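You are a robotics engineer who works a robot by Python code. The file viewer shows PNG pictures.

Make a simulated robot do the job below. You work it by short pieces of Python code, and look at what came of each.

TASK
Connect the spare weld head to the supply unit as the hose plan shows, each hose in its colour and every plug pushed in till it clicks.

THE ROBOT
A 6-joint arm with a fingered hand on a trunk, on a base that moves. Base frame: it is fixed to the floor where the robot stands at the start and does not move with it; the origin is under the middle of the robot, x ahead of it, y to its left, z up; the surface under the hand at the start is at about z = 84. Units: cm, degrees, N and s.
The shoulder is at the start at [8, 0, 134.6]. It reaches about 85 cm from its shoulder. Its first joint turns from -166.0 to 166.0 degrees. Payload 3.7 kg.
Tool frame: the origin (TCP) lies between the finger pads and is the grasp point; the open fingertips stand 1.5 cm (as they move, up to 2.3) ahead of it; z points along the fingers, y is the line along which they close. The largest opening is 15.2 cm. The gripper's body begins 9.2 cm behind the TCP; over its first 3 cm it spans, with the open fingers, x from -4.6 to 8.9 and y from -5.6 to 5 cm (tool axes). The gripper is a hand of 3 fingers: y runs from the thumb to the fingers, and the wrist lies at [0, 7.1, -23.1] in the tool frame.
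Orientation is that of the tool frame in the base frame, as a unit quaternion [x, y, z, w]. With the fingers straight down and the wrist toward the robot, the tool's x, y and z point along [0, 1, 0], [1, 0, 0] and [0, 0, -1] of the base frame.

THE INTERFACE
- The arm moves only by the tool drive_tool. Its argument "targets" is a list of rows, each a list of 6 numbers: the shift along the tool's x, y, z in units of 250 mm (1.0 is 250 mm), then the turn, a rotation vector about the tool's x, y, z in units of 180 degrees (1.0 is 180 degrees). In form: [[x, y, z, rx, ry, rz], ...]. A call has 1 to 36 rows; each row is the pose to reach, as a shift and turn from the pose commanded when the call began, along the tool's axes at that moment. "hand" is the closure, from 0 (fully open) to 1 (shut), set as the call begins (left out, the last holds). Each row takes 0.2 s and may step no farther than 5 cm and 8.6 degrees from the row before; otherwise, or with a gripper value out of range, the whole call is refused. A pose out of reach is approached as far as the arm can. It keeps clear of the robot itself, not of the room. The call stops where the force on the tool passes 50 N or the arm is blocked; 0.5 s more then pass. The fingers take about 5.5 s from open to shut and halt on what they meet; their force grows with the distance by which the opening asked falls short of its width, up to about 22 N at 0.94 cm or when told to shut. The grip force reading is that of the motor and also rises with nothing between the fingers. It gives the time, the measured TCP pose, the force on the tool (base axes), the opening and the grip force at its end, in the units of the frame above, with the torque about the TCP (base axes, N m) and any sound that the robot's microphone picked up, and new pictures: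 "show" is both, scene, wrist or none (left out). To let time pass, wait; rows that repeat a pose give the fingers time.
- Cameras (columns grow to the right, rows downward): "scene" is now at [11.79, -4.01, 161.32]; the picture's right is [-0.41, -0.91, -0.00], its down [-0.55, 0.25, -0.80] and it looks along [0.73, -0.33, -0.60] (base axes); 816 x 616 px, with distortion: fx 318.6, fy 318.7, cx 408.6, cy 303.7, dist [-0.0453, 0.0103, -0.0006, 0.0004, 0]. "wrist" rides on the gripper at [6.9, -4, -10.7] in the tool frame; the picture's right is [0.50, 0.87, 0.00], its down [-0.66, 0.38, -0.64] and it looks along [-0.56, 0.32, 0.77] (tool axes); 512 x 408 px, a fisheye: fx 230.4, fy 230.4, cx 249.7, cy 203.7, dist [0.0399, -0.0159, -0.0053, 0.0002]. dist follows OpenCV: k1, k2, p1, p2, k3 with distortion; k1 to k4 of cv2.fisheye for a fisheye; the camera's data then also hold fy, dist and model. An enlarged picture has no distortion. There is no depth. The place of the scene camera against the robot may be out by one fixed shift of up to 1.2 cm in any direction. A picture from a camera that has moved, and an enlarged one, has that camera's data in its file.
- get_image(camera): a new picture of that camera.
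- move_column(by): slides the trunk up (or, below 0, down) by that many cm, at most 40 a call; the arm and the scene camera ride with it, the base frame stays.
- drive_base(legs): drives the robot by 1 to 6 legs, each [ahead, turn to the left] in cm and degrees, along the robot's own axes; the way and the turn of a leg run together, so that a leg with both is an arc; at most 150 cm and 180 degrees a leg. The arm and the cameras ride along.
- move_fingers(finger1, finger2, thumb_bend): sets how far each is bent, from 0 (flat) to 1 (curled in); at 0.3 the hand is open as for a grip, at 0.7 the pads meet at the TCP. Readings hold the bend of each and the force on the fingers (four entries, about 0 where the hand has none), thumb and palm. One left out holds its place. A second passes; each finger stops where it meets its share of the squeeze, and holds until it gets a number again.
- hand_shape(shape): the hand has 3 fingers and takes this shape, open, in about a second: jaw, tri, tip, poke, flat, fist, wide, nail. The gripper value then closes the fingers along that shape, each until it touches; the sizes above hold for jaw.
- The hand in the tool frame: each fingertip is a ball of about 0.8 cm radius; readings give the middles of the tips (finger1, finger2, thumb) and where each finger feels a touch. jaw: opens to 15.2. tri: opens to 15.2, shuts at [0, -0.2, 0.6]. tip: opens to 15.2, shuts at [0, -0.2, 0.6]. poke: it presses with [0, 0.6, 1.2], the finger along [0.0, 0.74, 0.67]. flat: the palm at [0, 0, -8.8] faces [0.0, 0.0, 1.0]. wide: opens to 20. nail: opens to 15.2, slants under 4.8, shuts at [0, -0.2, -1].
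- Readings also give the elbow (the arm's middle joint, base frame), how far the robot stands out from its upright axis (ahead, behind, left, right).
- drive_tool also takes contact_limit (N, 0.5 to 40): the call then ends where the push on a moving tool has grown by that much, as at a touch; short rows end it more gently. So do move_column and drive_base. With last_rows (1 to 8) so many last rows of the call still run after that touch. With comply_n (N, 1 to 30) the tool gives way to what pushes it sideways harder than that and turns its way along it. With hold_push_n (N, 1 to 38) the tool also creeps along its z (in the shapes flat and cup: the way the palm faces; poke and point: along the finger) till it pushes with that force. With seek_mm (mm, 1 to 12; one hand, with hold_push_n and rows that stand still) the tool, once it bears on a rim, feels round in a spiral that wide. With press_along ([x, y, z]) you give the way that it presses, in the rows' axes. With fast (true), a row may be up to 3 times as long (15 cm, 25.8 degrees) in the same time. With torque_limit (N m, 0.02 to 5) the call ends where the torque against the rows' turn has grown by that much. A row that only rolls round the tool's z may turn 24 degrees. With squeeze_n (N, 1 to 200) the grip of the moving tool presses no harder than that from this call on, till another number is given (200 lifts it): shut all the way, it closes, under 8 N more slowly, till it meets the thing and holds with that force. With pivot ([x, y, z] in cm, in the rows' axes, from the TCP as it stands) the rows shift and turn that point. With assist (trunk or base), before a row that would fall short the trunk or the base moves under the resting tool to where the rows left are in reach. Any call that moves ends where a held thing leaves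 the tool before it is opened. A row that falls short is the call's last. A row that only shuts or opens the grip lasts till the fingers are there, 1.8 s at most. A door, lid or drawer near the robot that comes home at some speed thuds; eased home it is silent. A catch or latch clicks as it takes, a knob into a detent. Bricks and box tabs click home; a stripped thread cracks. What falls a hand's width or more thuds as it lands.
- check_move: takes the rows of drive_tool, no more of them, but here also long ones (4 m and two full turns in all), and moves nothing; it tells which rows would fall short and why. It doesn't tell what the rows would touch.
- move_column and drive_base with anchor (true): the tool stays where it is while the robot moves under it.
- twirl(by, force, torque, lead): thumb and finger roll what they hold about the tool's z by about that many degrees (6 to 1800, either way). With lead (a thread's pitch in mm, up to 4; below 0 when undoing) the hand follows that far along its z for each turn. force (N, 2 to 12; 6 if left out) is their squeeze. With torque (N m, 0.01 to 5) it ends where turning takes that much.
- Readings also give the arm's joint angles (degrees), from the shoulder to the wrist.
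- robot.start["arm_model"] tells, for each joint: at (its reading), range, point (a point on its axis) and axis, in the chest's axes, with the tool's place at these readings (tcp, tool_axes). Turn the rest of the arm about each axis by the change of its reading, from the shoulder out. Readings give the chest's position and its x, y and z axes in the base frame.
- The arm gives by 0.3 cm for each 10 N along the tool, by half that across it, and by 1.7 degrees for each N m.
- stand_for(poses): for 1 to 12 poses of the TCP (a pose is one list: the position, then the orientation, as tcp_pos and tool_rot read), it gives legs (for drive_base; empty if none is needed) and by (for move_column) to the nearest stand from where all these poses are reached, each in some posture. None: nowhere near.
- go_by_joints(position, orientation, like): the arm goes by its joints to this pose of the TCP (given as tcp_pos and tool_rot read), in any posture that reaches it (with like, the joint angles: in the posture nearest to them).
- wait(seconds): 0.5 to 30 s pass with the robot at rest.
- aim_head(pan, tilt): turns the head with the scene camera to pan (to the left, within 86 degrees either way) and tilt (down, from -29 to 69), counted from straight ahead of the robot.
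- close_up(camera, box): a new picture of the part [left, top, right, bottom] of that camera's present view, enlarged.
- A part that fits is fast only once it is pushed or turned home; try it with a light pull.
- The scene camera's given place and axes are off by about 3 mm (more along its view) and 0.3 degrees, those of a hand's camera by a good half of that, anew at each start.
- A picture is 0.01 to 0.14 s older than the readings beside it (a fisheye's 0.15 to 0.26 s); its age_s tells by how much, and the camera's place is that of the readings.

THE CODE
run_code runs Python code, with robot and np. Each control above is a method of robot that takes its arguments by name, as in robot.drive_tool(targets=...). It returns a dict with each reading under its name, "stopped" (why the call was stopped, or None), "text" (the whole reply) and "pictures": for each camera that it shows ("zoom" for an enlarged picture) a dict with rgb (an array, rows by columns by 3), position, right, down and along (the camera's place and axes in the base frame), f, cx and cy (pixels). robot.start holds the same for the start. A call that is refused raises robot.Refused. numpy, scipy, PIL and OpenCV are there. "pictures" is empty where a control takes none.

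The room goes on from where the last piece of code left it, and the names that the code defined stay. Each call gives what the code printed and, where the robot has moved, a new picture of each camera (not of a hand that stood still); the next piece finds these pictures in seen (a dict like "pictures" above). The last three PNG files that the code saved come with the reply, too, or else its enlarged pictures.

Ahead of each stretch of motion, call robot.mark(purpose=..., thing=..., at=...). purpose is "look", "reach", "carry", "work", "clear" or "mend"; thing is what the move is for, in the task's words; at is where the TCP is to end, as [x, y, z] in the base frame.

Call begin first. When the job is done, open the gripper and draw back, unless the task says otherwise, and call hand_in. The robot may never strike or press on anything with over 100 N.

Request:
begin()

```text
The code runs in /workdir/runs/start0.
time: 0.0
tcp_pos: [42.61, -42.28, 98.7]
tool_rot: [0.707, 0.707, 0.0, 0.0]
wrist_force: [0.3, 0.0, -0.3]
ft_torque: [-0.02, 0.0, -0.03]
finger_gap: 15.2
gripper_force: 0.2
shape: jaw
bend: [0.3, 0.3, 0.3]
finger forces: [0.0, 0.0, 0.0, 0.1, 0.0, 0.0]
fingertips: [[7.32, 4.15, 0.58], [-7.37, 4.2, 0.62], [-0.01, -8.41, 0.6]]
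joint angles: [45.4, 70.0, 0.0, 18.1, -30.4, -115.2, -51.8]
elbow: [31.51, -23.58, 126.25]
trunk travel left (down, up): [-70.6, 13.4]
robot x, y, heading: [0.06, -0.33, 0.2]
stands out: [55.8, 26.8, 30.4, 50.8]
chest position: [0.02, -0.11, 134.58]
chest axes: [[1.0, 0.0, 0.0], [0.0, 1.0, 0.0002], [0.0, -0.0002, 1.0]]
head pan, tilt: [-24.4, 37.1]
at 0 s; pictures: scene, wrist
```

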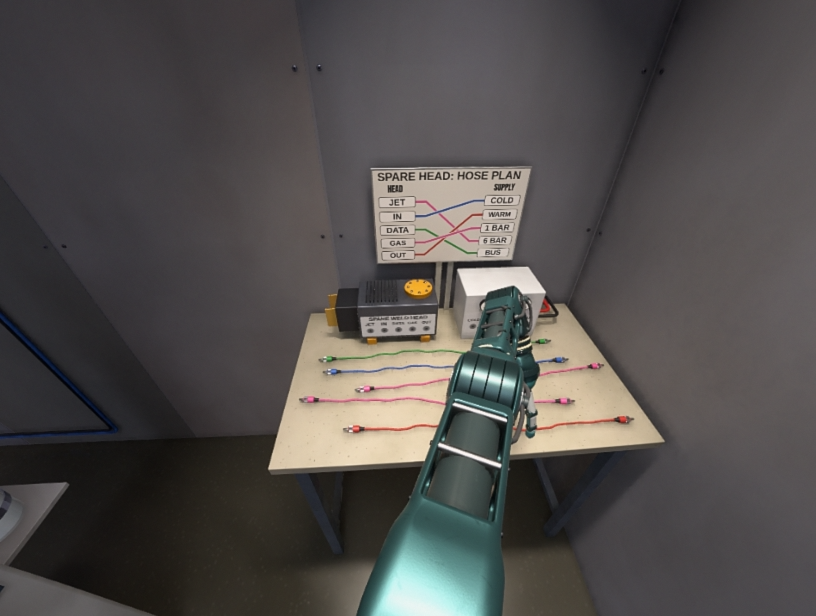

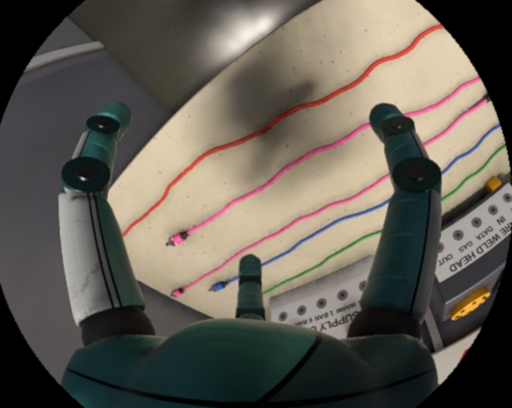

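```python
from PIL import Image
import json
print({k:(v if k not in('pictures',) else None) for k,v in robot.start.items()})
def save(p,name):
    Image.fromarray(np.asarray(p['rgb']).astype(np.uint8)).save(name)
z1=robot.close_up(camera='scene',box=[360,155,545,275]); save(z1['pictures']['zoom'],'z1.png')
z2=robot.close_up(camera='scene',box=[315,265,450,365]); save(z2['pictures']['zoom'],'z2.png')
z3=robot.close_up(camera='scene',box=[280,340,420,445]); save(z3['pictures']['zoom'],'z3.png')
print({k:v for k,v in z3['pictures']['zoom'].items() if k!='rgb'}, z3['pictures']['zoom']['rgb'].shape)
print(z3['text'])
```

```text
{'stopped': None, 'text': 'time: 0.0\ntcp_pos: [42.61, -42.28, 98.7]\ntool_rot: [0.707, 0.707, 0.0, 0.0]\nwrist_force: [0.3, 0.0, -0.3]\nft_torque: [-0.02, 0.0, -0.03]\nfinger_gap: 15.2\ngripper_force: 0.2\nshape: jaw\nbend: [0.3, 0.3, 0.3]\nfinger forces: [0.0, 0.0, 0.0, 0.1, 0.0, 0.0]\nfingertips: [[7.32, 4.15, 0.58], [-7.37, 4.2, 0.62], [-0.01, -8.41, 0.6]]\njoint angles: [45.4, 70.0, 0.0, 18.1, -30.4, -115.2, -51.8]\nelbow: [31.51, -23.58, 126.25]\ntrunk travel left (down, up): [-70.6, 13.4]\nrobot x, y, heading: [0.06, -0.33, 0.2]\nstands out: [55.8, 26.8, 30.4, 50.8]\nchest position: [0.02, -0.11, 134.58]\nchest axes: [[1.0, 0.0, 0.0], [0.0, 1.0, 0.0002], [0.0, -0.0002, 1.0]]\nhead pan, tilt: [-24.4, 37.1]', 'time': 0.0, 'tcp_pos': [42.61, -42.28, 98.7], 'tool_rot': [0.707, 0.707, 0.0, 0.0], 'wrist_force': [0.3, 0.0, -0.3], 'ft_torque': [-0.02, 0.0, -0.03], 'finger_gap': 15.2, 'gripper_force': 0.2, 'shape': 'jaw', 'bend': [0.3, 0.3, 0.3], 'finger forces': [0.0, 0.0, 0.0, 0.1, 0.0, 0.0], 'fingertips': [[7.32, 4.15, 0.58], [-7.37, 4.2, 0.62], [-0.01, -8.41, 0.6]], 'joint angles': [45.4, 70.0, 0.0, 18.1, -30.4, -115.2, -51.8], 'elbow': [31.51, -23.58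, 126.25], 'trunk travel left (down, up)': [-70.6, 13.4], 'robot x, y, heading': [0.06, -0.33, 0.2], 'stands out': [55.8, 26.8, 30.4, 50.8], 'chest position': [0.02, -0.11, 134.58], 'chest axes': [[1.0, 0.0, 0.0], [0.0, 1.0, 0.0002], [0.0, -0.0002, 1.0]], 'head pan, tilt': [-24.4, 37.1], 'pictures': None, 'arm_model': {'at': [45.4, 69.97, 0.0, 18.1, -30.38, -115.17, -51.83], 'range': [[-164.0, 164.0], [-66.0, 124.0], [0.0, 0.0], [2.0, 147.0], [-164.0, 164.0], [-115.0, 55.0], [-172.0, 172.0]], 'point': [[8.0, 0.02, 9.83], [8.0, 0.02, 0.01], [14.75, -6.83, -3.5], [31.35, -23.67, -8.39], [37.15, -29.54, -12.17], [49.64, -42.2, -12.77], [45.14, -42.21, -18.13]], 'axis': [[0.0, -0.0002, -1.0], [-0.712, -0.7022, 0.0001], [0.0, 0.0, 0.0], [-0.712, -0.7022, 0.0001], [0.7018, -0.7116, -0.0336], [-0.6023, -0.6178, 0.5055], [-0.6428, -0.0001, -0.766]], 'slides': [False, False, False, False, False, False, False], 'tcp': [42.57, -42.21, -35.83], 'tool_axes': [[0.0001, 1.0, -0.0003], [1.0, -0.0001, 0.0], [0.0, -0.0003, -1.0]]}}
{'position': array([ 11.79,  -4.01, 161.32]), 'right': array([-4.135e-01, -9.105e-01, -1.000e-04]), 'down': array([-0.5492,  0.2496, -0.7975]), 'along': array([ 0.7262, -0.3298, -0.6033]), 'f': 1815.5, 'cx': 747.6, 'cy': -206.9, 'age_s': 0.034} (612, 816, 3)
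5.70 times; it has an f, cx and cy of its own
at 0 s; pictures: z1.png, z2.png, z3.png
```

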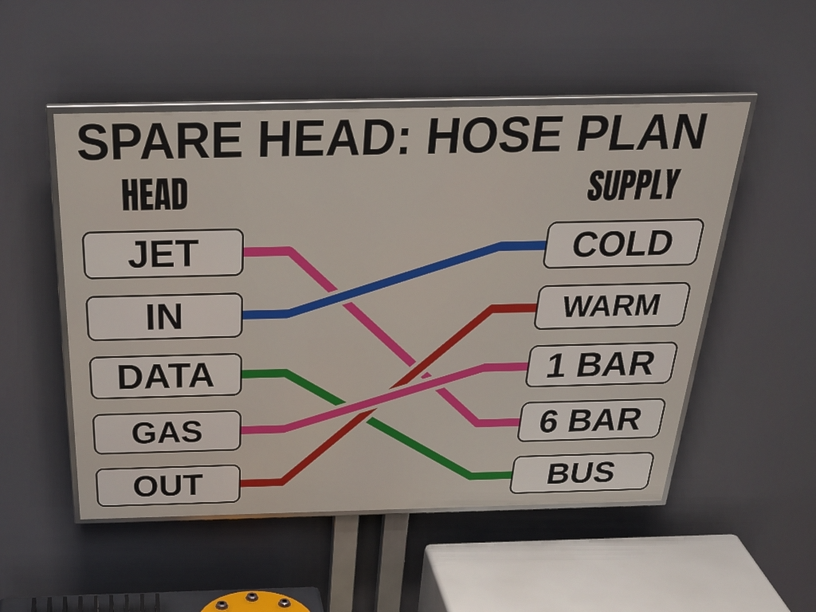

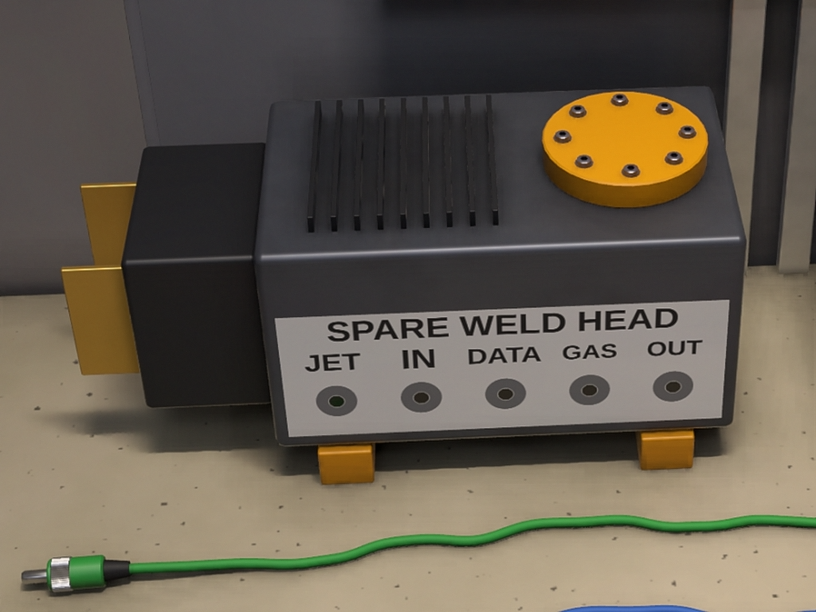

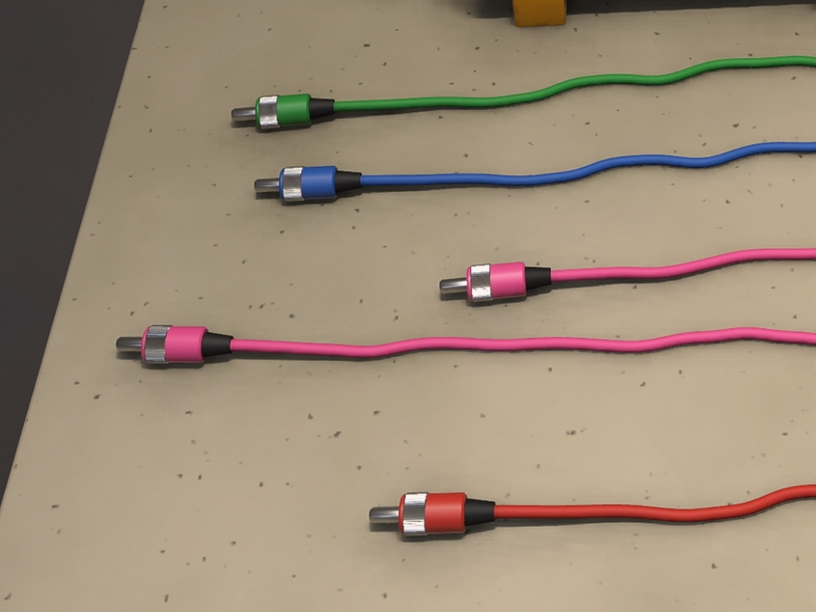

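```python
import cv2
from scipy.spatial.transform import Rotation as Rot
def ray(p,u,v):
    f=p['f']; fy=p.get('fy',f)
    if p.get('dist') is not None and np.any(np.array(p['dist'])!=0):
        K=np.array([[f,0,p['cx']],[0,fy,p['cy']],[0,0,1.]])
        pt=np.array([[[u,v]]],float)
        if 'fish' in str(p.get('model')):
            x,y=cv2.fisheye.undistortPoints(pt,K,np.array(p['dist'],float))[0,0]
        else:
            x,y=cv2.undistortPoints(pt,K,np.array(p['dist'],float))[0,0]
    else:
        x=(u-p['cx'])/f; y=(v-p['cy'])/fy
    d=np.array(p['right'])*x+np.array(p['down'])*y+np.array(p['along'])
    return np.array(p['position'],float), d/np.linalg.norm(d)
def onz(p,u,v,z):
    o,d=ray(p,u,v); return o+d*(z-o[2])/d[2]
def proj(p,P):
    P=np.atleast_2d(P)-np.array(p['position'])
    c=np.stack([P@np.array(p['right']),P@np.array(p['down']),P@np.array(p['along'])],1)
    f=p['f']; fy=p.get('fy',f)
    K=np.array([[f,0,p['cx']],[0,fy,p['cy']],[0,0,1.]])
    if p.get('dist') is not None and np.any(np.array(p['dist'])!=0):
        if 'fish' in str(p.get('model')):
            return cv2.fisheye.projectPoints(c[:,None,:],np.zeros(3),np.zeros(3),K,np.array(p['dist'],float))[0][:,0]
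        return cv2.projectPoints(c,np.zeros(3),np.zeros(3),K,np.array(p['dist'],float))[0][:,0]
    return np.stack([f*c[:,0]/c[:,2]+p['cx'],fy*c[:,1]/c[:,2]+p['cy']],1)
def tri(obs):
    A=np.zeros((3,3));b=np.zeros(3);rs=[]
    for p,u,v in obs:
        o,d=ray(p,u,v);M=np.eye(3)-np.outer(d,d);A+=M;b+=M@o;rs.append((o,M))
    X=np.linalg.solve(A,b)
    return X,[np.linalg.norm(M@(X-o)) for o,M in rs]
def zoom(cam,box,name):
    z=robot.close_up(camera=cam,box=[int(b) for b in box])['pictures']['zoom']; save(z,name); return z
np.set_printoptions(precision=2,suppress=True,linewidth=160)
S0=robot.start['pictures']['scene'];W0=robot.start['pictures']['wrist']
print({k:v for k,v in W0.items() if k!='rgb'})
Z3=z3['pictures']['zoom'];Z2=z2['pictures']['zoom']
Z4=zoom('scene',[520,325,660,440],'z4.png')
Z5=zoom('scene',[440,255,580,360],'z5.png')
Z6=zoom('wrist',[255,240,395,345],'z6.png')
for n,(u,v) in dict(FL=(269,470),FR=(664,440),BL=(310,314),BR=(566,304)).items():
    print(n,onz(S0,u,v,84))
for n,pts in dict(g=[(232,115),(258,113),(311,109),(334,106)],b=[(255,186),(280,185),(336,182),(361,180)],p1=[(440,287),(468,284),(525,279),(551,276)],p2=[(117,344),(143,344),(205,344),(232,345)],r=[(370,516),(400,515),(466,512),(495,511)]).items():
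    print(n,[onz(Z3,u,v,85) for u,v in pts])
```

```text
{'position': array([ 38.66, -35.35, 109.43]), 'right': array([0.87, 0.5 , 0.  ]), 'down': array([ 0.38, -0.66,  0.64]), 'along': array([ 0.32, -0.56, -0.77]), 'f': 230.4, 'cx': 249.7, 'cy': 203.7, 'fy': 230.4, 'dist': array([ 0.04, -0.02, -0.01,  0.  ]), 'model': 'fisheye', 'age_s': 0.22}
FL [58.3  11.83 84.  ]
FR [ 23.2  -82.69  84.  ]
BL [114.63  -8.75  84.  ]
BR [  78.23 -104.32   84.  ]
g [array([88.27, -6.77, 85.  ]), array([87.82, -8.14, 85.  ]), array([ 86.88, -10.94,  85.  ]), array([ 86.57, -12.19,  85.  ])]
b [array([82.57, -6.84, 85.  ]), array([82.08, -8.09, 85.  ]), array([ 81.03, -10.9 ,  85.  ]), array([ 80.61, -12.17,  85.  ])]
p1 [array([ 71.98, -14.02,  85.  ]), array([ 71.56, -15.39,  85.  ]), array([ 70.65, -18.15,  85.  ]), array([ 70.28, -19.44,  85.  ])]
p2 [array([75.28,  1.61, 85.  ]), array([74.75,  0.43, 85.  ]), array([73.47, -2.38, 85.  ]), array([72.86, -3.59, 85.  ])]
r [array([60.98, -7.41, 85.  ]), array([60.46, -8.67, 85.  ]), array([ 59.36, -11.46,  85.  ]), array([ 58.86, -12.69,  85.  ])]
at 0 s; pictures: z4.png, z5.png, z6.png
```

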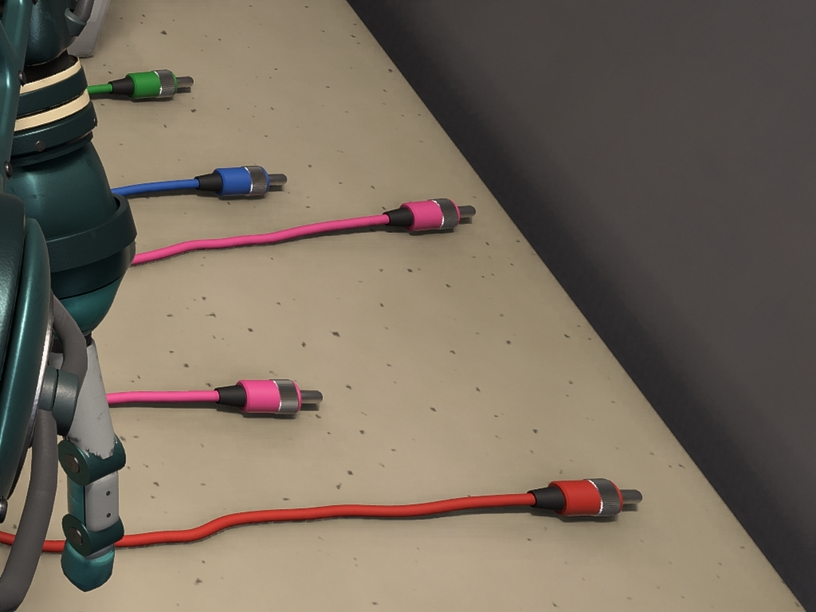

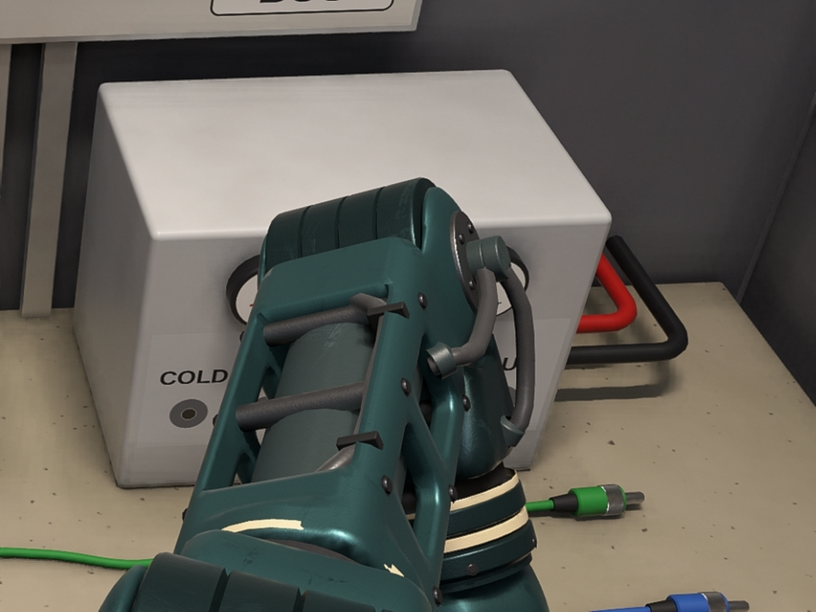

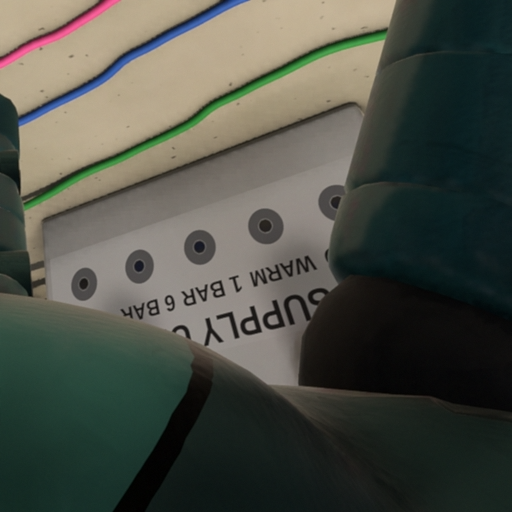

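```python
Z7=zoom('wrist',[150,215,240,305],'z7.png')
Z8=zoom('wrist',[420,170,512,280],'z8.png')
Z9=zoom('scene',[330,405,390,450],'z9.png')
print(Z7['rgb'].shape,Z8['rgb'].shape,Z9['f'])
```

```text
(512, 512, 3) (512, 512, 3) 4202.4
at 0 s; pictures: z7.png, z8.png, z9.png
```

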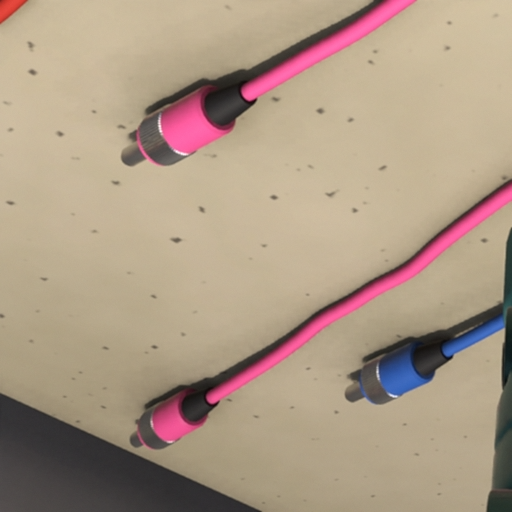

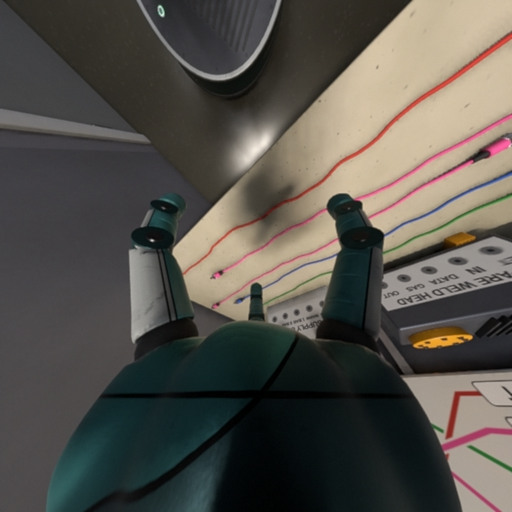

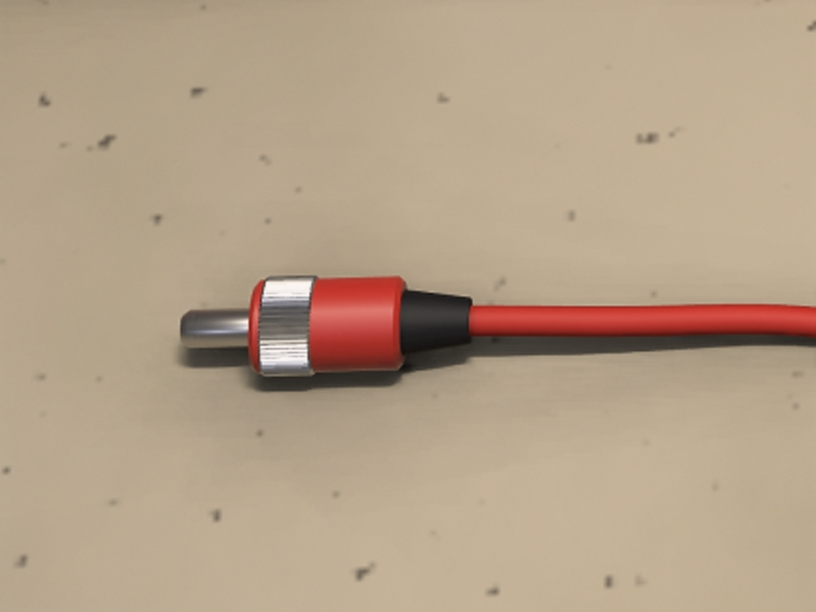

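```python
print('p2 boot end',tri([(Z4,218,397),(Z7,248,92)]))
print('p2 tip',tri([(Z4,321,397),(Z7,127,158)]))
print('p1 boot end',tri([(Z4,387,219),(Z7,212,398)]))
print('p1 tip',tri([(Z4,474,211),(Z7,134,441)]))
print('b boot end',tri([(Z4,197,184),(Z7,447,349)]))
print('b tip',tri([(Z4,285,179),(Z7,349,395)]))
print('COLD',tri([(Z5,188,413),(Z6,337,202)]))
print('supply FL bottom',tri([(Z5,118,487),(Z6,357,102)]))
print('supply FR bottom',tri([(Z5,529,469),(Z6,43,218)]))
for n,a,b in [('OUT',(673,386),(446,245)),('GAS',(589,390),(461,234)),('DATA',(505,393),(477,222)),('IN',(421,397),(493,209))]:
    print(n,tri([(Z2,*a),(W0,*b)]))
for u,v in [(181,329),(250,327),(403,323),(471,320),(350,277),(350,372),(215,310),(215,348),(550,305),(550,335)]:
    print(onz(Z9,u,v,85), np.linalg.norm(onz(Z9,u,v,85)-Z9['position']), (onz(Z9,u,v,85)-Z9['position'])@Z9['along'])
```

```text
p2 boot end (array([ 44.16, -64.89,  84.12]), [np.float64(0.5933717626429925), np.float64(0.5933717626429773)])
p2 tip (array([ 41.69, -69.86,  84.37]), [np.float64(0.6072792459416517), np.float64(0.6072792459416498)])
p1 boot end (array([ 49.82, -84.8 ,  83.73]), [np.float64(0.4960841960048009), np.float64(0.49608419600482967)])
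p1 tip (array([ 47.92, -89.98,  83.95]), [np.float64(0.523240289794622), np.float64(0.5232402897946304)])
b boot end (array([ 57.75, -77.54,  82.54]), [np.float64(0.3785834252854015), np.float64(0.37858342528542605)])
b tip (array([ 55.27, -82.31,  83.19]), [np.float64(0.44701237708491304), np.float64(0.4470123770849244)])
COLD (array([ 78.32, -58.15,  88.58]), [np.float64(0.42126478367519843), np.float64(0.42126478367518566)])
supply FL bottom (array([ 78.97, -54.15,  83.21]), [np.float64(0.6039202738210723), np.float64(0.6039202738210866)])
supply FR bottom (array([ 71.65, -81.42,  80.83]), [np.float64(0.11618219078999681), np.float64(0.11618219079000922)])
OUT (array([ 79.97, -40.59,  91.87]), [np.float64(1.0157729753757556), np.float64(1.015772975375737)])
GAS (array([ 82.76, -37.12,  90.83]), [np.float64(0.7521366073966625), np.float64(0.7521366073966727)])
DATA (array([ 84.95, -33.12,  90.36]), [np.float64(0.6739173316110225), np.float64(0.6739173316110484)])
IN (array([ 86.51, -28.79,  90.32]), [np.float64(0.7140784152803912), np.float64(0.7140784152803802)])
[61.03 -7.39 85.  ] 90.89073461705092 82.91840198372483
[60.51 -8.64 85.  ] 90.66463400461555 82.95253895219393
[ 59.35 -11.41  85.  ] 90.22844739803728 83.02088248720888
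[ 58.85 -12.66  85.  ] 90.07995331716077 83.0722594636162
[ 60.74 -10.75  85.  ] 90.92091874968062 83.8168007349551
[ 58.77 -10.16  85.  ] 89.83259037353318 82.18962095292076
[61.16 -8.11 85.  ] 90.98638221016907 83.2444491606215
[60.36 -7.89 85.  ] 90.5476918316381 82.59483350322057
[ 58.51 -14.18  85.  ] 90.06343179510552 83.33035658745194
[ 57.9  -13.97  85.  ] 89.72318890261175 82.81560310190778
at 0 s; pictures: none, as the robot has not moved
```

```python
Za=zoom('scene',[495,385,565,445],'za.png')
Zb=zoom('wrist',[40,85,200,345],'zb.png')
Zc=zoom('wrist',[205,240,295,330],'zc.png')
def pose(r): return np.array(r['tcp_pos'],float), Rot.from_quat(r['tool_rot']).as_matrix()
p0,R0=pose(robot.start)
tips=np.array(robot.start['fingertips'])@R0.T+p0
print(tips); print(proj(Za,tips), Za['f']); print(proj(Zb,tips),Zb['f']); print(proj(Zc,tips),Zc['f']); print(proj(W0,tips))
```

```text
[[ 46.76 -34.96  98.12]
 [ 46.81 -49.65  98.08]
 [ 34.2  -42.29  98.1 ]]
[[-219.9   192.76]
 [ 275.99  -15.44]
 [ 393.18  530.06]] 3134.3
[[678.64 114.02]
 [497.77 300.27]
 [317.05 115.5 ]] 275.5
[[ 989.87 -632.38]
 [ 247.3   132.32]
 [-494.66 -626.3 ]] 1131.1
[[379.46 123.86]
 [248.36 265.87]
 [117.98 125.11]]
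at 0 s; pictures: za.png, zb.png, zc.png
```

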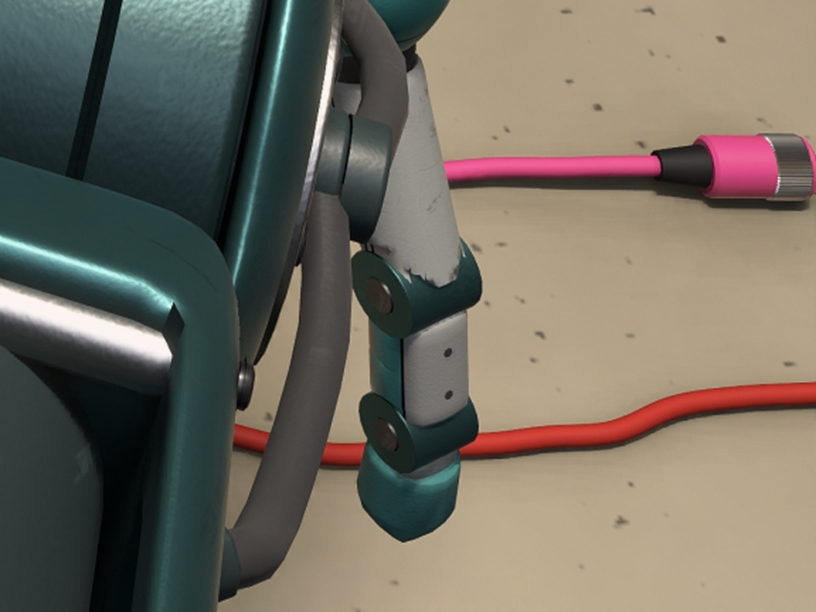

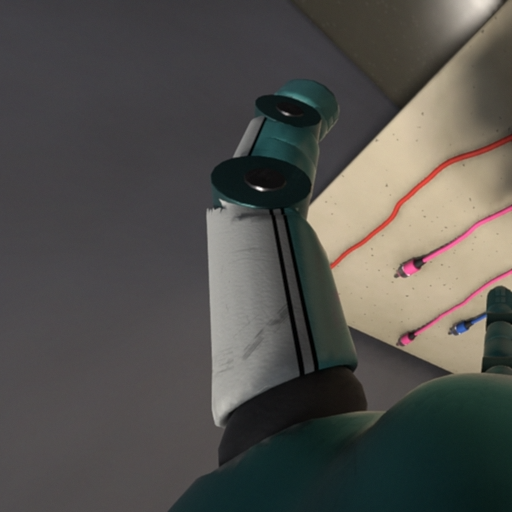

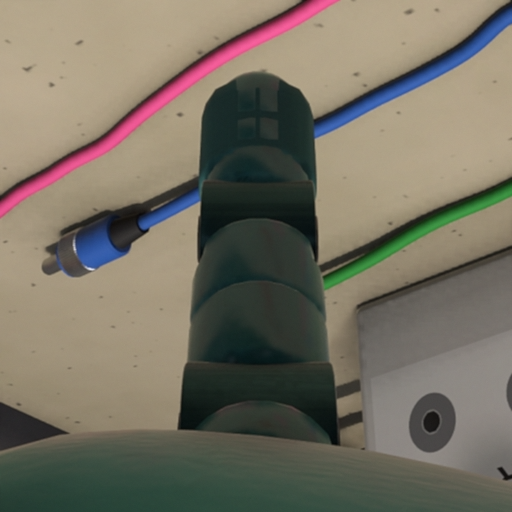

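```python
from scipy.optimize import least_squares
def shifted(p,s,rv=None):
    q=dict(p); q['position']=np.array(p['position'])+s
    if rv is not None:
        M=Rot.from_rotvec(np.radians(rv)).as_matrix()
        for k in('right','down','along'): q[k]=M@np.array(p[k])
    return q
pairs=[((Z4,218,397),(Z7,248,92),1),((Z4,321,397),(Z7,127,158),1),((Z4,387,219),(Z7,212,398),1),((Z4,474,211),(Z7,134,441),1),((Z4,197,184),(Z7,447,349),1),((Z4,285,179),(Z7,349,395),1),((Z5,188,413),(Z6,337,202),None),((Z5,118,487),(Z6,357,102),0)]
def res(x):
    s=x[:3];rs=x[3:6];sw=x[6:9];rw=x[9:12];zt=x[12];X=x[13:].reshape(-1,3)
    out=[s/0.8,rs/0.25,sw/0.15,rw/0.15,[(zt-84)/0.5]]
    for (a,b,h),P in zip(pairs,X):
        for (p,u,v),ss,rr in((a,s,rs),(b,sw,rw)):
            o,d=ray(shifted(p,ss,rr),u,v); out.append(np.cross(d,P-o)/0.07)
        if h is not None: out.append([(P[2]-zt-h)/0.08])
    o,d=ray(shifted(Za,s,rs),408,505); out.append(np.cross(d,tips[2]-o)/0.2)
    return np.concatenate(out)
x0=np.r_[np.zeros(12),84,np.concatenate([tri([a,b])[0] for a,b,h in pairs])]
sol=least_squares(res,x0); print(sol.x[:13],sol.cost); print(sol.x[13:].reshape(-1,3))
SS=sol.x[:3];SR=sol.x[3:6];ZT=sol.x[12]
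YAW=-20.4
RT=Rot.from_euler('z',YAW,degrees=True).as_matrix()
toT=lambda P:np.asarray(P)@RT
toB=lambda P:np.asarray(P)@RT.T
sc=lambda p:shifted(p,SS,SR)
for n,(u,v) in dict(FL=(269,470),FR=(664,440),BL=(310,314),BR=(566,304)).items(): print(n,toT(onz(sc(S0),u,v,ZT)))
PL=dict(g=[(232,115),(334,106)],b=[(255,186),(361,180)],p1=[(440,287),(551,276)],p2=[(117,344),(232,345)],r=[(370,516),(495,511)])
PR=dict(g=[(192,81),(112,88)],b=[(286,179),(197,184)],p1=[(475,211),(387,219)],p2=[(322,397),(218,397)],r=[(641,496),(532,499)])
for n in PL: print(n,[toT(onz(sc(Z3),u,v,ZT+1)) for u,v in PL[n]],[toT(onz(sc(Z4),u,v,ZT+1)) for u,v in PR[n]])
print('feet',[toT(onz(sc(Z2),u,v,ZT)) for u,v in [(322,484),(374,482),(641,469),(692,467)]])
print('supply',[toT(onz(sc(Z5),u,v,ZT)) for u,v in [(118,487),(190,485),(529,469)]])
```

```text
[-0.08  0.25 -0.38  0.3   0.16 -0.03  0.08 -0.11  0.08 -0.13 -0.03  0.03 84.16] 4.13217433429336
[[ 43.62 -63.36  85.16]
 [ 41.28 -68.42  85.16]
 [ 48.88 -82.05  85.16]
 [ 47.15 -87.35  85.17]
 [ 55.75 -73.73  85.16]
 [ 53.8  -78.97  85.17]
 [ 76.14 -56.53  89.82]
 [ 77.35 -53.03  84.18]]
FL [49.73 31.66 84.16]
FR [ 49.55 -68.05  84.16]
BL [108.91  31.86  84.16]
BR [107.59 -68.92  84.16]
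g [array([83.87, 24.64, 85.16]), array([84.13, 19.02, 85.16])] [array([ 86.83, -53.24,  85.16]), array([ 86.58, -47.72,  85.16])]
b [array([78.61, 22.62, 85.16]), array([78.61, 16.98, 85.16])] [array([ 77.98, -55.33,  85.16]), array([ 77.99, -49.67,  85.16])]
p1 [array([71.25, 12.29, 85.16]), array([71.52,  6.69, 85.16])] [array([ 74.63, -65.5 ,  85.16]), array([ 74.41, -59.86,  85.16])]
p2 [array([68.98, 27.96, 85.16]), array([68.51, 22.3 , 85.16])] [array([ 62.54, -49.8 ,  85.16]), array([ 62.95, -44.19,  85.16])]
r [array([58.81, 14.65, 85.16]), array([58.64,  9.02, 85.16])] [array([ 55.59, -63.17,  85.16]), array([ 55.83, -57.51,  85.16])]
feet [array([90.69,  9.12, 84.16]), array([90.63,  6.19, 84.16]), array([90.55, -8.98, 84.16]), array([ 90.49, -11.89,  84.16])]
supply [array([ 91.01, -22.8 ,  84.16]), array([ 90.85, -27.17,  84.16]), array([ 90.7 , -48.07,  84.16])]
at 0 s; pictures: none, as the robot has not moved
```

```python
E1=RT[:,0]
def ona(p,u,v,a):
    o,d=ray(p,u,v); return toT(o+d*(a-o@E1)/(d@E1))
for n,uv in dict(JET=(336,401),IN=(421,397),DATA=(505,393.5),GAS=(589,390),OUT=(673,386),TL=(258,256),TR=(744,239),BL=(277,445),BR=(733,425)).items(): print(n,ona(sc(Z2),*uv,91))
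for n,uv in dict(COLD=(188,413),TL=(153,237),TR=(610,220),g=(240,290)).items(): print(n,ona(sc(Z5),*uv,91))
for uv in [(337,202),(266,226),(200,247),(139,266),(84,284)]: print(ona(Z6,*uv,91))
AM=robot.start['arm_model']
q0=np.array(AM['at']);QR=np.array(AM['range']);PT=np.array(AM['point']);AX=np.array(AM['axis'])
JI=[0,1,3,4,5,6]
def fk(q,full=False):
    R=np.eye(3);t=np.zeros(3);pts=[];axs=[]
    for i in JI:
        a=AX[i]/np.linalg.norm(AX[i])
        pts.append(R@PT[i]+t);axs.append(R@a)
        th=np.radians(q[i]-q0[i]);K=np.array([[0,-a[2],a[1]],[a[2],0,-a[0]],[-a[1],a[0],0]])
        Ri=np.eye(3)+np.sin(th)*K+(1-np.cos(th))*K@K
        t=t+R@(PT[i]-Ri@PT[i]);R=R@Ri
    p=R@np.array(AM['tcp'])+t;Rt=R@np.array(AM['tool_axes']).T
    return (p,Rt,np.array(pts),np.array(axs)) if full else (p,Rt)
print(fk(np.zeros(7),True))
print(fk(np.array([0,90,0,0,0,0,0]),True))
print(fk(np.array([0,0,0,90,0,0,0]),True))
```

```text
JET [91.    7.88 90.11]
IN [91.    3.24 90.09]
DATA [91.   -1.38 90.04]
GAS [91.   -6.02 89.99]
OUT [ 91.   -10.69  89.97]
TL [ 91.    11.1  100.38]
TR [ 91.   -14.11 100.02]
BL [91.   11.39 87.06]
BR [ 91.   -14.19  86.79]
COLD [ 91.   -26.39  89.87]
TL [ 91.   -22.92 102.78]
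TR [ 91.   -48.38 102.54]
g [ 91.   -28.24  98.85]
[ 91.   -26.39  89.65]
[ 91.   -31.03  89.71]
[ 91.   -35.73  89.69]
[ 91.   -40.49  89.64]
[ 91.   -45.18  89.65]
(array([ 17.41,   0.  , -82.5 ]), array([[ 0.  ,  0.77,  0.64],
       [ 1.  ,  0.  , -0.  ],
       [-0.  ,  0.64, -0.77]]), array([[  8.  ,   0.02,   9.83],
       [  8.  ,   0.02,   0.01],
       [ 11.49,   0.01, -34.12],
       [  7.99,   0.01, -42.49],
       [  7.99,   0.01, -60.29],
       [  8.  ,   0.  , -67.29]]), array([[ 0., -0., -1.],
       [ 0., -1.,  0.],
       [ 0., -1.,  0.],
       [-0., -0., -1.],
       [ 0., -1.,  0.],
       [-0., -0., -1.]]))
(array([90.51,  0.02,  9.42]), array([[ 0.  , -0.64,  0.77],
       [ 1.  ,  0.  ,  0.  ],
       [-0.  ,  0.77,  0.64]]), array([[ 8.  ,  0.02,  9.83],
       [ 8.  ,  0.02,  0.01],
       [42.13,  0.01,  3.51],
       [50.5 ,  0.02,  0.01],
       [68.3 ,  0.03,  0.  ],
       [75.29,  0.02,  0.01]]), array([[ 0., -0., -1.],
       [ 0., -1.,  0.],
       [ 0., -1.,  0.],
       [ 1.,  0., -0.],
       [-0., -1.,  0.],
       [ 1., -0., -0.]]))
(array([ 59.87,   0.02, -28.21]), array([[ 0.  , -0.64,  0.77],
       [ 1.  ,  0.  ,  0.  ],
       [-0.  ,  0.77,  0.64]]), array([[  8.  ,   0.02,   9.83],
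       [  8.  ,   0.02,   0.01],
       [ 11.49,   0.01, -34.12],
       [ 19.87,   0.01, -37.62],
       [ 37.66,   0.02, -37.62],
       [ 44.66,   0.01, -37.62]]), array([[ 0., -0., -1.],
       [ 0., -1.,  0.],
       [ 0., -1.,  0.],
       [ 1.,  0., -0.],
       [-0., -1.,  0.],
       [ 1., -0., -0.]]))
at 0 s; pictures: none, as the robot has not moved
```

```python
Zd=zoom('wrist',[120,0,380,110],'zd.png')
print({k:v for k,v in Zd.items() if k!='rgb'})
_,RZ0,PZ,_=fk(np.zeros(7),True)
WT=RZ0.T@(PZ[4]-fk(np.zeros(7))[0]); print('wrist in tool',WT)
L1=np.hypot(3.49,34.13);L2=np.hypot(3.5,26.17);A1=np.arctan2(3.49,34.13);A2=np.arctan2(-3.5,26.17)
def Rax(a,d): return Rot.from_rotvec(np.array(a,float)*np.radians(d)).as_matrix()
def ik(p,R):
    w=p+R@WT-np.array([8,0.02,0.01])
    q1=-np.degrees(np.arctan2(w[1],w[0]));h=np.hypot(w[0],w[1]);D=np.hypot(h,w[2])
    c=(D*D-L1*L1-L2*L2)/(2*L1*L2); e=np.arccos(np.clip(c,-1,1))
    q4=np.degrees(e+A1-A2)
    q2=np.degrees(np.arctan2(h,-w[2])-np.arctan2(L2*np.sin(e),L1+L2*np.cos(e))-A1)
    M=(Rax([0,0,-1],q1)@Rax([0,-1,0],q2+q4)).T@R@RZ0.T
    a,b,c2=Rot.from_matrix(M).as_euler('ZYZ',degrees=True)
    return np.array([q1,q2,0,q4,-a,-b,-c2]),D
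print(ik(*fk(q0)),q0)
def gripR(yawT,t=42,roll=10,phi=0):
    # tool axes in the table frame for a plug pointing along yawT
    tt=np.radians(t)
    x=np.array([np.cos(tt),0,np.sin(tt)]);z=np.array([np.sin(tt),0,-np.cos(tt)])
    M=np.stack([x,np.cross(z,x),z],1)@Rax([0,0,1],-phi)
    return Rax([0,0,1],yawT)@Rax([1,0,0],-roll)@M
print(gripR(0))
plL=dict(g=(84,21.8),b=(78.6,19.8),p1=(71.4,9.5),p2=(68.7,25.1),r=(58.7,11.8))
plR=dict(g=(86.7,-50.5),b=(78,-52.5),p1=(74.5,-62.7),p2=(62.7,-47),r=(55.7,-60.3))
def evalst(sh,hd,cz,phiL=0,phiR=0,pr=False):
    Rb=Rax([0,0,1],hd);c=np.r_[sh,cz]-Rb@np.array([8,0,0])
    L=[]
    for n,p in plL.items(): L.append(('L'+n,np.r_[p,85.5],gripR(90,phi=phiL,roll=10 if phiL in(0,120,240) else -10)))
    for b in (7.9,-10.7): L.append(('H',np.array([89,b,90.3]),gripR(0,phi=phiL,roll=10 if phiL in(0,120,240) else -10)))
    for n,p in plR.items(): L.append(('R'+n,np.r_[p,85.5],gripR(-90,phi=phiR,roll=10 if phiR in(0,120,240) else -10)))
    for b in (-26.4,-45.2): L.append(('S',np.array([89,b,90.3]),gripR(0,phi=phiR,roll=10 if phiR in(0,120,240) else -10)))
    for n,p,R in L:
        q,D=ik(Rb.T@(p-c),Rb.T@R)
        el=Rb@fk(q,True)[2][2]+c
        print(n,q.round(0),round(D,1),'elbow',el.round(0),'wrist',(p+R@WT).round(0))
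evalst((38,-10),0,122)
```

```text
{'position': array([ 38.66, -35.35, 109.43]), 'right': array([0.87, 0.5 , 0.  ]), 'down': array([ 0.38, -0.66,  0.64]), 'along': array([ 0.32, -0.56, -0.77]), 'f': 285.8, 'cx': 255.0, 'cy': 517.7, 'age_s': 0.22}
wrist in tool [  0.     7.06 -23.07]
(array([  45.4 ,   69.89,    0.  ,   18.32,  -30.4 , -115.29,  -51.9 ]), np.float64(60.657277542470055)) [  45.4    69.97    0.     18.1   -30.38 -115.17  -51.83]
[[ 0.74  0.    0.67]
 [ 0.12 -0.98 -0.13]
 [ 0.66  0.17 -0.73]]
Lg [ -18.   45.    0.   61.   50. -121.   20.] 55.7 elbow [ 63.  -2. 100.] wrist [ 88.   6. 104.]
Lb [ -18.   33.    0.   82.   55. -127.   29.] 50.3 elbow [59. -3. 95.] wrist [ 83.   4. 104.]
Lp1 [  -6.   19.    0.  107.   65. -141.   36.] 41.9 elbow [52. -8. 91.] wrist [ 75.  -6. 104.]
Lp2 [ -30.   22.    0.  102.   58. -124.   45.] 43.9 elbow [52. -2. 92.] wrist [ 73.  10. 104.]
Lr [ -14.    1.    0.  133.   71. -138.   50.] 31.4 elbow [42. -9. 88.] wrist [ 63.  -4. 104.]
H [-21.  24.   0. 111.  18. -90. 100.] 40.5 elbow [54. -4. 92.] wrist [ 74.   4. 108.]
H [   8.   21.    0.  116.   38. -102.   83.] 38.4 elbow [ 53. -12.  91.] wrist [ 74. -15. 108.]
Rg [ 29.  42.   0.  66. -12. -62. 133.] 54.5 elbow [ 60. -22.  99.] wrist [ 83. -35. 104.]
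Rb [ 37.  31.   0.  88.  -5. -71. 124.] 48.7 elbow [ 54. -22.  94.] wrist [ 74. -37. 104.]
Rp1 [ 49.  38.   0.  73.   4. -64. 112.] 52.8 elbow [ 54. -28.  97.] wrist [ 71. -47. 104.]
Rp2 [ 46.   8.   0. 124.   2. -84. 115.] 35.1 elbow [ 44. -16.  89.] wrist [ 59. -32. 104.]
Rr [ 69.  19.   0. 108.  18. -82.  97.] 41.8 elbow [ 43. -23.  91.] wrist [ 52. -45. 104.]
S [  30.   28.    0.  104.   49. -108.   67.] 43.2 elbow [ 55. -20.  94.] wrist [ 74. -30. 108.]
S [  48.   47.    0.   66.   51. -108.   42.] 54.7 elbow [ 56. -30. 101.] wrist [ 74. -49. 108.]
at 0 s; pictures: zd.png
```

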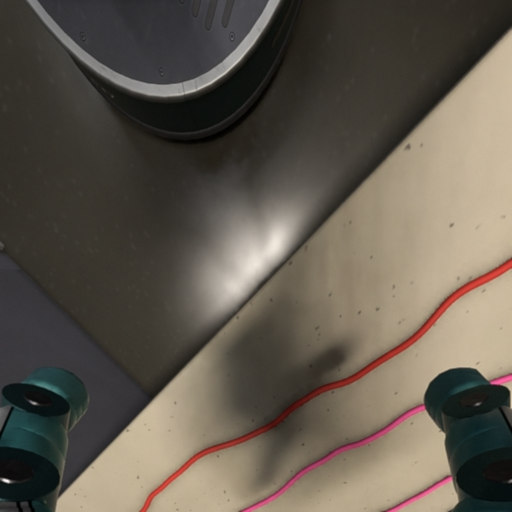

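```python
for uv in [(190,140),(120,115),(260,95),(295,20)]: print(onz(Zd,*uv,2), np.linalg.norm(onz(Zd,*uv,2)[:2]))
def rollof(phi): return 10 if phi in(0,120,240) else -10
def poses(side,phi):
    L=[]
    if side=='L':
        for n,p in plL.items(): L.append(('L'+n,np.r_[p,85.5],gripR(90,phi=phi,roll=rollof(phi))))
        bs=(7.9,-10.7)
    else:
        for n,p in plR.items(): L.append(('R'+n,np.r_[p,85.5],gripR(-90,phi=phi,roll=rollof(phi))))
        bs=(-26.4,-45.2)
    for b in bs:
        for a in (84,89): L.append(('I',np.array([a,b,90.3]),gripR(0,phi=phi,roll=rollof(phi))))
    return L
FA=np.array([0,-0.6428,0.766])
A,B,Zz=np.meshgrid(np.arange(20,44,1.),np.arange(-50,25,1.),np.arange(116,148,1.),indexing='ij')
def margin(L):
    m=np.full(A.shape,99.)
    for n,p,R in L:
        w=p+R@WT;fa=R@FA
        dx=w[0]-A;dy=w[1]-B;dz=w[2]-Zz;h=np.hypot(dx,dy);D=np.hypot(h,dz)
        e=np.arccos(np.clip((D*D-L1*L1-L2*L2)/(2*L1*L2),-1,1))
        u=np.arctan2(h,-dz)-np.arctan2(L2*np.sin(e),L1+L2*np.cos(e))
        f=u+e-A2
        d=np.stack([np.sin(f)*dx/h,np.sin(f)*dy/h,-np.cos(f)],-1)
        q6=np.degrees(np.arccos(np.clip(d@fa,-1,1)))
        ez=Zz-L1*np.cos(u)
        m=np.minimum.reduce([m,60.5-D,(115-q6)/3,(ez-93)/1.5,(147-np.degrees(e+A1-A2))/3])
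    return m
MM={}
for side in 'LR':
    for phi in (0,60,120,180,240,300):
        m=margin(poses(side,phi));MM[side,phi]=m
        for amax in (34,38,42):
            mm=np.where(A<=amax,m,-99);i=np.unravel_index(mm.argmax(),m.shape);print(side,phi,amax,round(mm[i],1),(A[i],B[i],Zz[i]).__repr__().replace('np.float64',''),end=' | ')
        print()
for pl in (0,120,180,300):
    for pr in (0,120,180,300):
        m=np.minimum(MM['L',pl],MM['R',pr])
        for amax in (34,38,42):
            mm=np.where(A<=amax,m,-99);i=np.unravel_index(mm.argmax(),m.shape);print(pl,pr,amax,round(mm[i],1),A[i],B[i],Zz[i],end=' | ')
        print()
```

```text
[ 13.37 -21.57   2.  ] 25.376341241677313
[ -1.55 -26.18   2.  ] 26.227183019769996
[24.35 -8.17  2.  ] 25.686381357497183
[25.95  2.82  2.  ] 26.10116489298557
L 0 34 -3.4 ((34.0), (-14.0), (131.0)) | L 0 38 -1.9 ((38.0), (-18.0), (132.0)) | L 0 42 -0.5 ((42.0), (-22.0), (132.0)) | 
L 60 34 -4.9 ((34.0), (17.0), (137.0)) | L 60 38 -3.1 ((38.0), (18.0), (140.0)) | L 60 42 -1.3 ((42.0), (15.0), (143.0)) | 
L 120 34 5.5 ((34.0), (11.0), (140.0)) | L 120 38 6.6 ((38.0), (12.0), (143.0)) | L 120 42 7.7 ((42.0), (13.0), (145.0)) | 
L 180 34 4.8 ((34.0), (6.0), (135.0)) | L 180 38 6.5 ((38.0), (1.0), (137.0)) | L 180 42 7.9 ((42.0), (6.0), (140.0)) | 
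L 240 34 3.9 ((34.0), (0.0), (133.0)) | L 240 38 5.1 ((38.0), (-5.0), (135.0)) | L 240 42 6.5 ((42.0), (-3.0), (137.0)) | 
L 300 34 -1.8 ((34.0), (-4.0), (125.0)) | L 300 38 -0.2 ((38.0), (-10.0), (127.0)) | L 300 42 1.4 ((42.0), (-11.0), (130.0)) | 
R 0 34 3.6 ((34.0), (-35.0), (133.0)) | R 0 38 5.4 ((38.0), (-34.0), (135.0)) | R 0 42 7.1 ((42.0), (-37.0), (138.0)) | 
R 60 34 4.1 ((34.0), (-50.0), (137.0)) | R 60 38 5.3 ((38.0), (-49.0), (141.0)) | R 60 42 6.3 ((42.0), (-50.0), (143.0)) | 
R 120 34 -6.3 ((34.0), (-35.0), (135.0)) | R 120 38 -4.5 ((38.0), (-40.0), (139.0)) | R 120 42 -2.6 ((42.0), (-32.0), (141.0)) | 
R 180 34 -3.2 ((34.0), (-12.0), (121.0)) | R 180 38 -1.2 ((38.0), (-12.0), (126.0)) | R 180 42 0.8 ((42.0), (-13.0), (130.0)) | 
R 240 34 -3.1 ((34.0), (-25.0), (122.0)) | R 240 38 -0.9 ((38.0), (-29.0), (126.0)) | R 240 42 1.0 ((42.0), (-27.0), (129.0)) | 
R 300 34 2.6 ((34.0), (-27.0), (131.0)) | R 300 38 4.3 ((38.0), (-31.0), (134.0)) | R 300 42 5.8 ((42.0), (-28.0), (136.0)) | 
0 0 34 -3.4 34.0 -14.0 131.0 | 0 0 38 -1.9 38.0 -18.0 132.0 | 0 0 42 -0.5 42.0 -22.0 132.0 | 
0 120 34 -6.8 34.0 -22.0 131.0 | 0 120 38 -5.0 38.0 -22.0 135.0 | 0 120 42 -3.1 42.0 -20.0 137.0 | 
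0 180 34 -3.6 34.0 -18.0 128.0 | 0 180 38 -1.9 38.0 -18.0 132.0 | 0 180 42 -0.6 42.0 -20.0 134.0 | 
0 300 34 -3.4 34.0 -14.0 131.0 | 0 300 38 -1.9 38.0 -18.0 132.0 | 0 300 42 -0.5 42.0 -22.0 132.0 | 
120 0 34 0.4 34.0 -18.0 134.0 | 120 0 38 1.4 38.0 -18.0 138.0 | 120 0 42 2.0 42.0 -18.0 142.0 | 
120 120 34 -6.5 34.0 -27.0 133.0 | 120 120 38 -4.6 38.0 -28.0 137.0 | 120 120 42 -2.8 42.0 -25.0 139.0 | 
120 180 34 -3.4 34.0 -17.0 127.0 | 120 180 38 -1.7 38.0 -20.0 133.0 | 120 180 42 -0.4 42.0 -23.0 138.0 | 
120 300 34 0.1 34.0 -19.0 134.0 | 120 300 38 0.8 38.0 -18.0 137.0 | 120 300 42 1.4 41.0 -20.0 140.0 | 
180 0 34 1.8 34.0 -16.0 130.0 | 180 0 38 3.8 38.0 -17.0 133.0 | 180 0 42 4.2 42.0 -17.0 138.0 | 
180 120 34 -6.4 34.0 -30.0 134.0 | 180 120 38 -4.6 38.0 -28.0 137.0 | 180 120 42 -2.7 42.0 -28.0 140.0 | 
180 180 34 -3.3 34.0 -14.0 123.0 | 180 180 38 -1.2 38.0 -12.0 126.0 | 180 180 42 0.8 42.0 -13.0 130.0 | 
180 300 34 1.8 34.0 -17.0 130.0 | 180 300 38 3.5 38.0 -18.0 133.0 | 180 300 42 3.9 42.0 -16.0 136.0 | 
300 0 34 -1.8 34.0 -4.0 125.0 | 300 0 38 -0.2 38.0 -10.0 127.0 | 300 0 42 1.1 41.0 -11.0 129.0 | 
300 120 34 -7.1 34.0 -19.0 129.0 | 300 120 38 -5.2 38.0 -17.0 132.0 | 300 120 42 -3.4 42.0 -17.0 135.0 | 
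300 180 34 -3.2 34.0 -13.0 122.0 | 300 180 38 -1.2 38.0 -12.0 126.0 | 300 180 42 0.8 42.0 -13.0 130.0 | 
300 300 34 -1.9 34.0 -4.0 124.0 | 300 300 38 -0.2 38.0 -8.0 127.0 | 300 300 42 1.4 42.0 -11.0 130.0 |
at 0 s; pictures: none, as the robot has not moved
```

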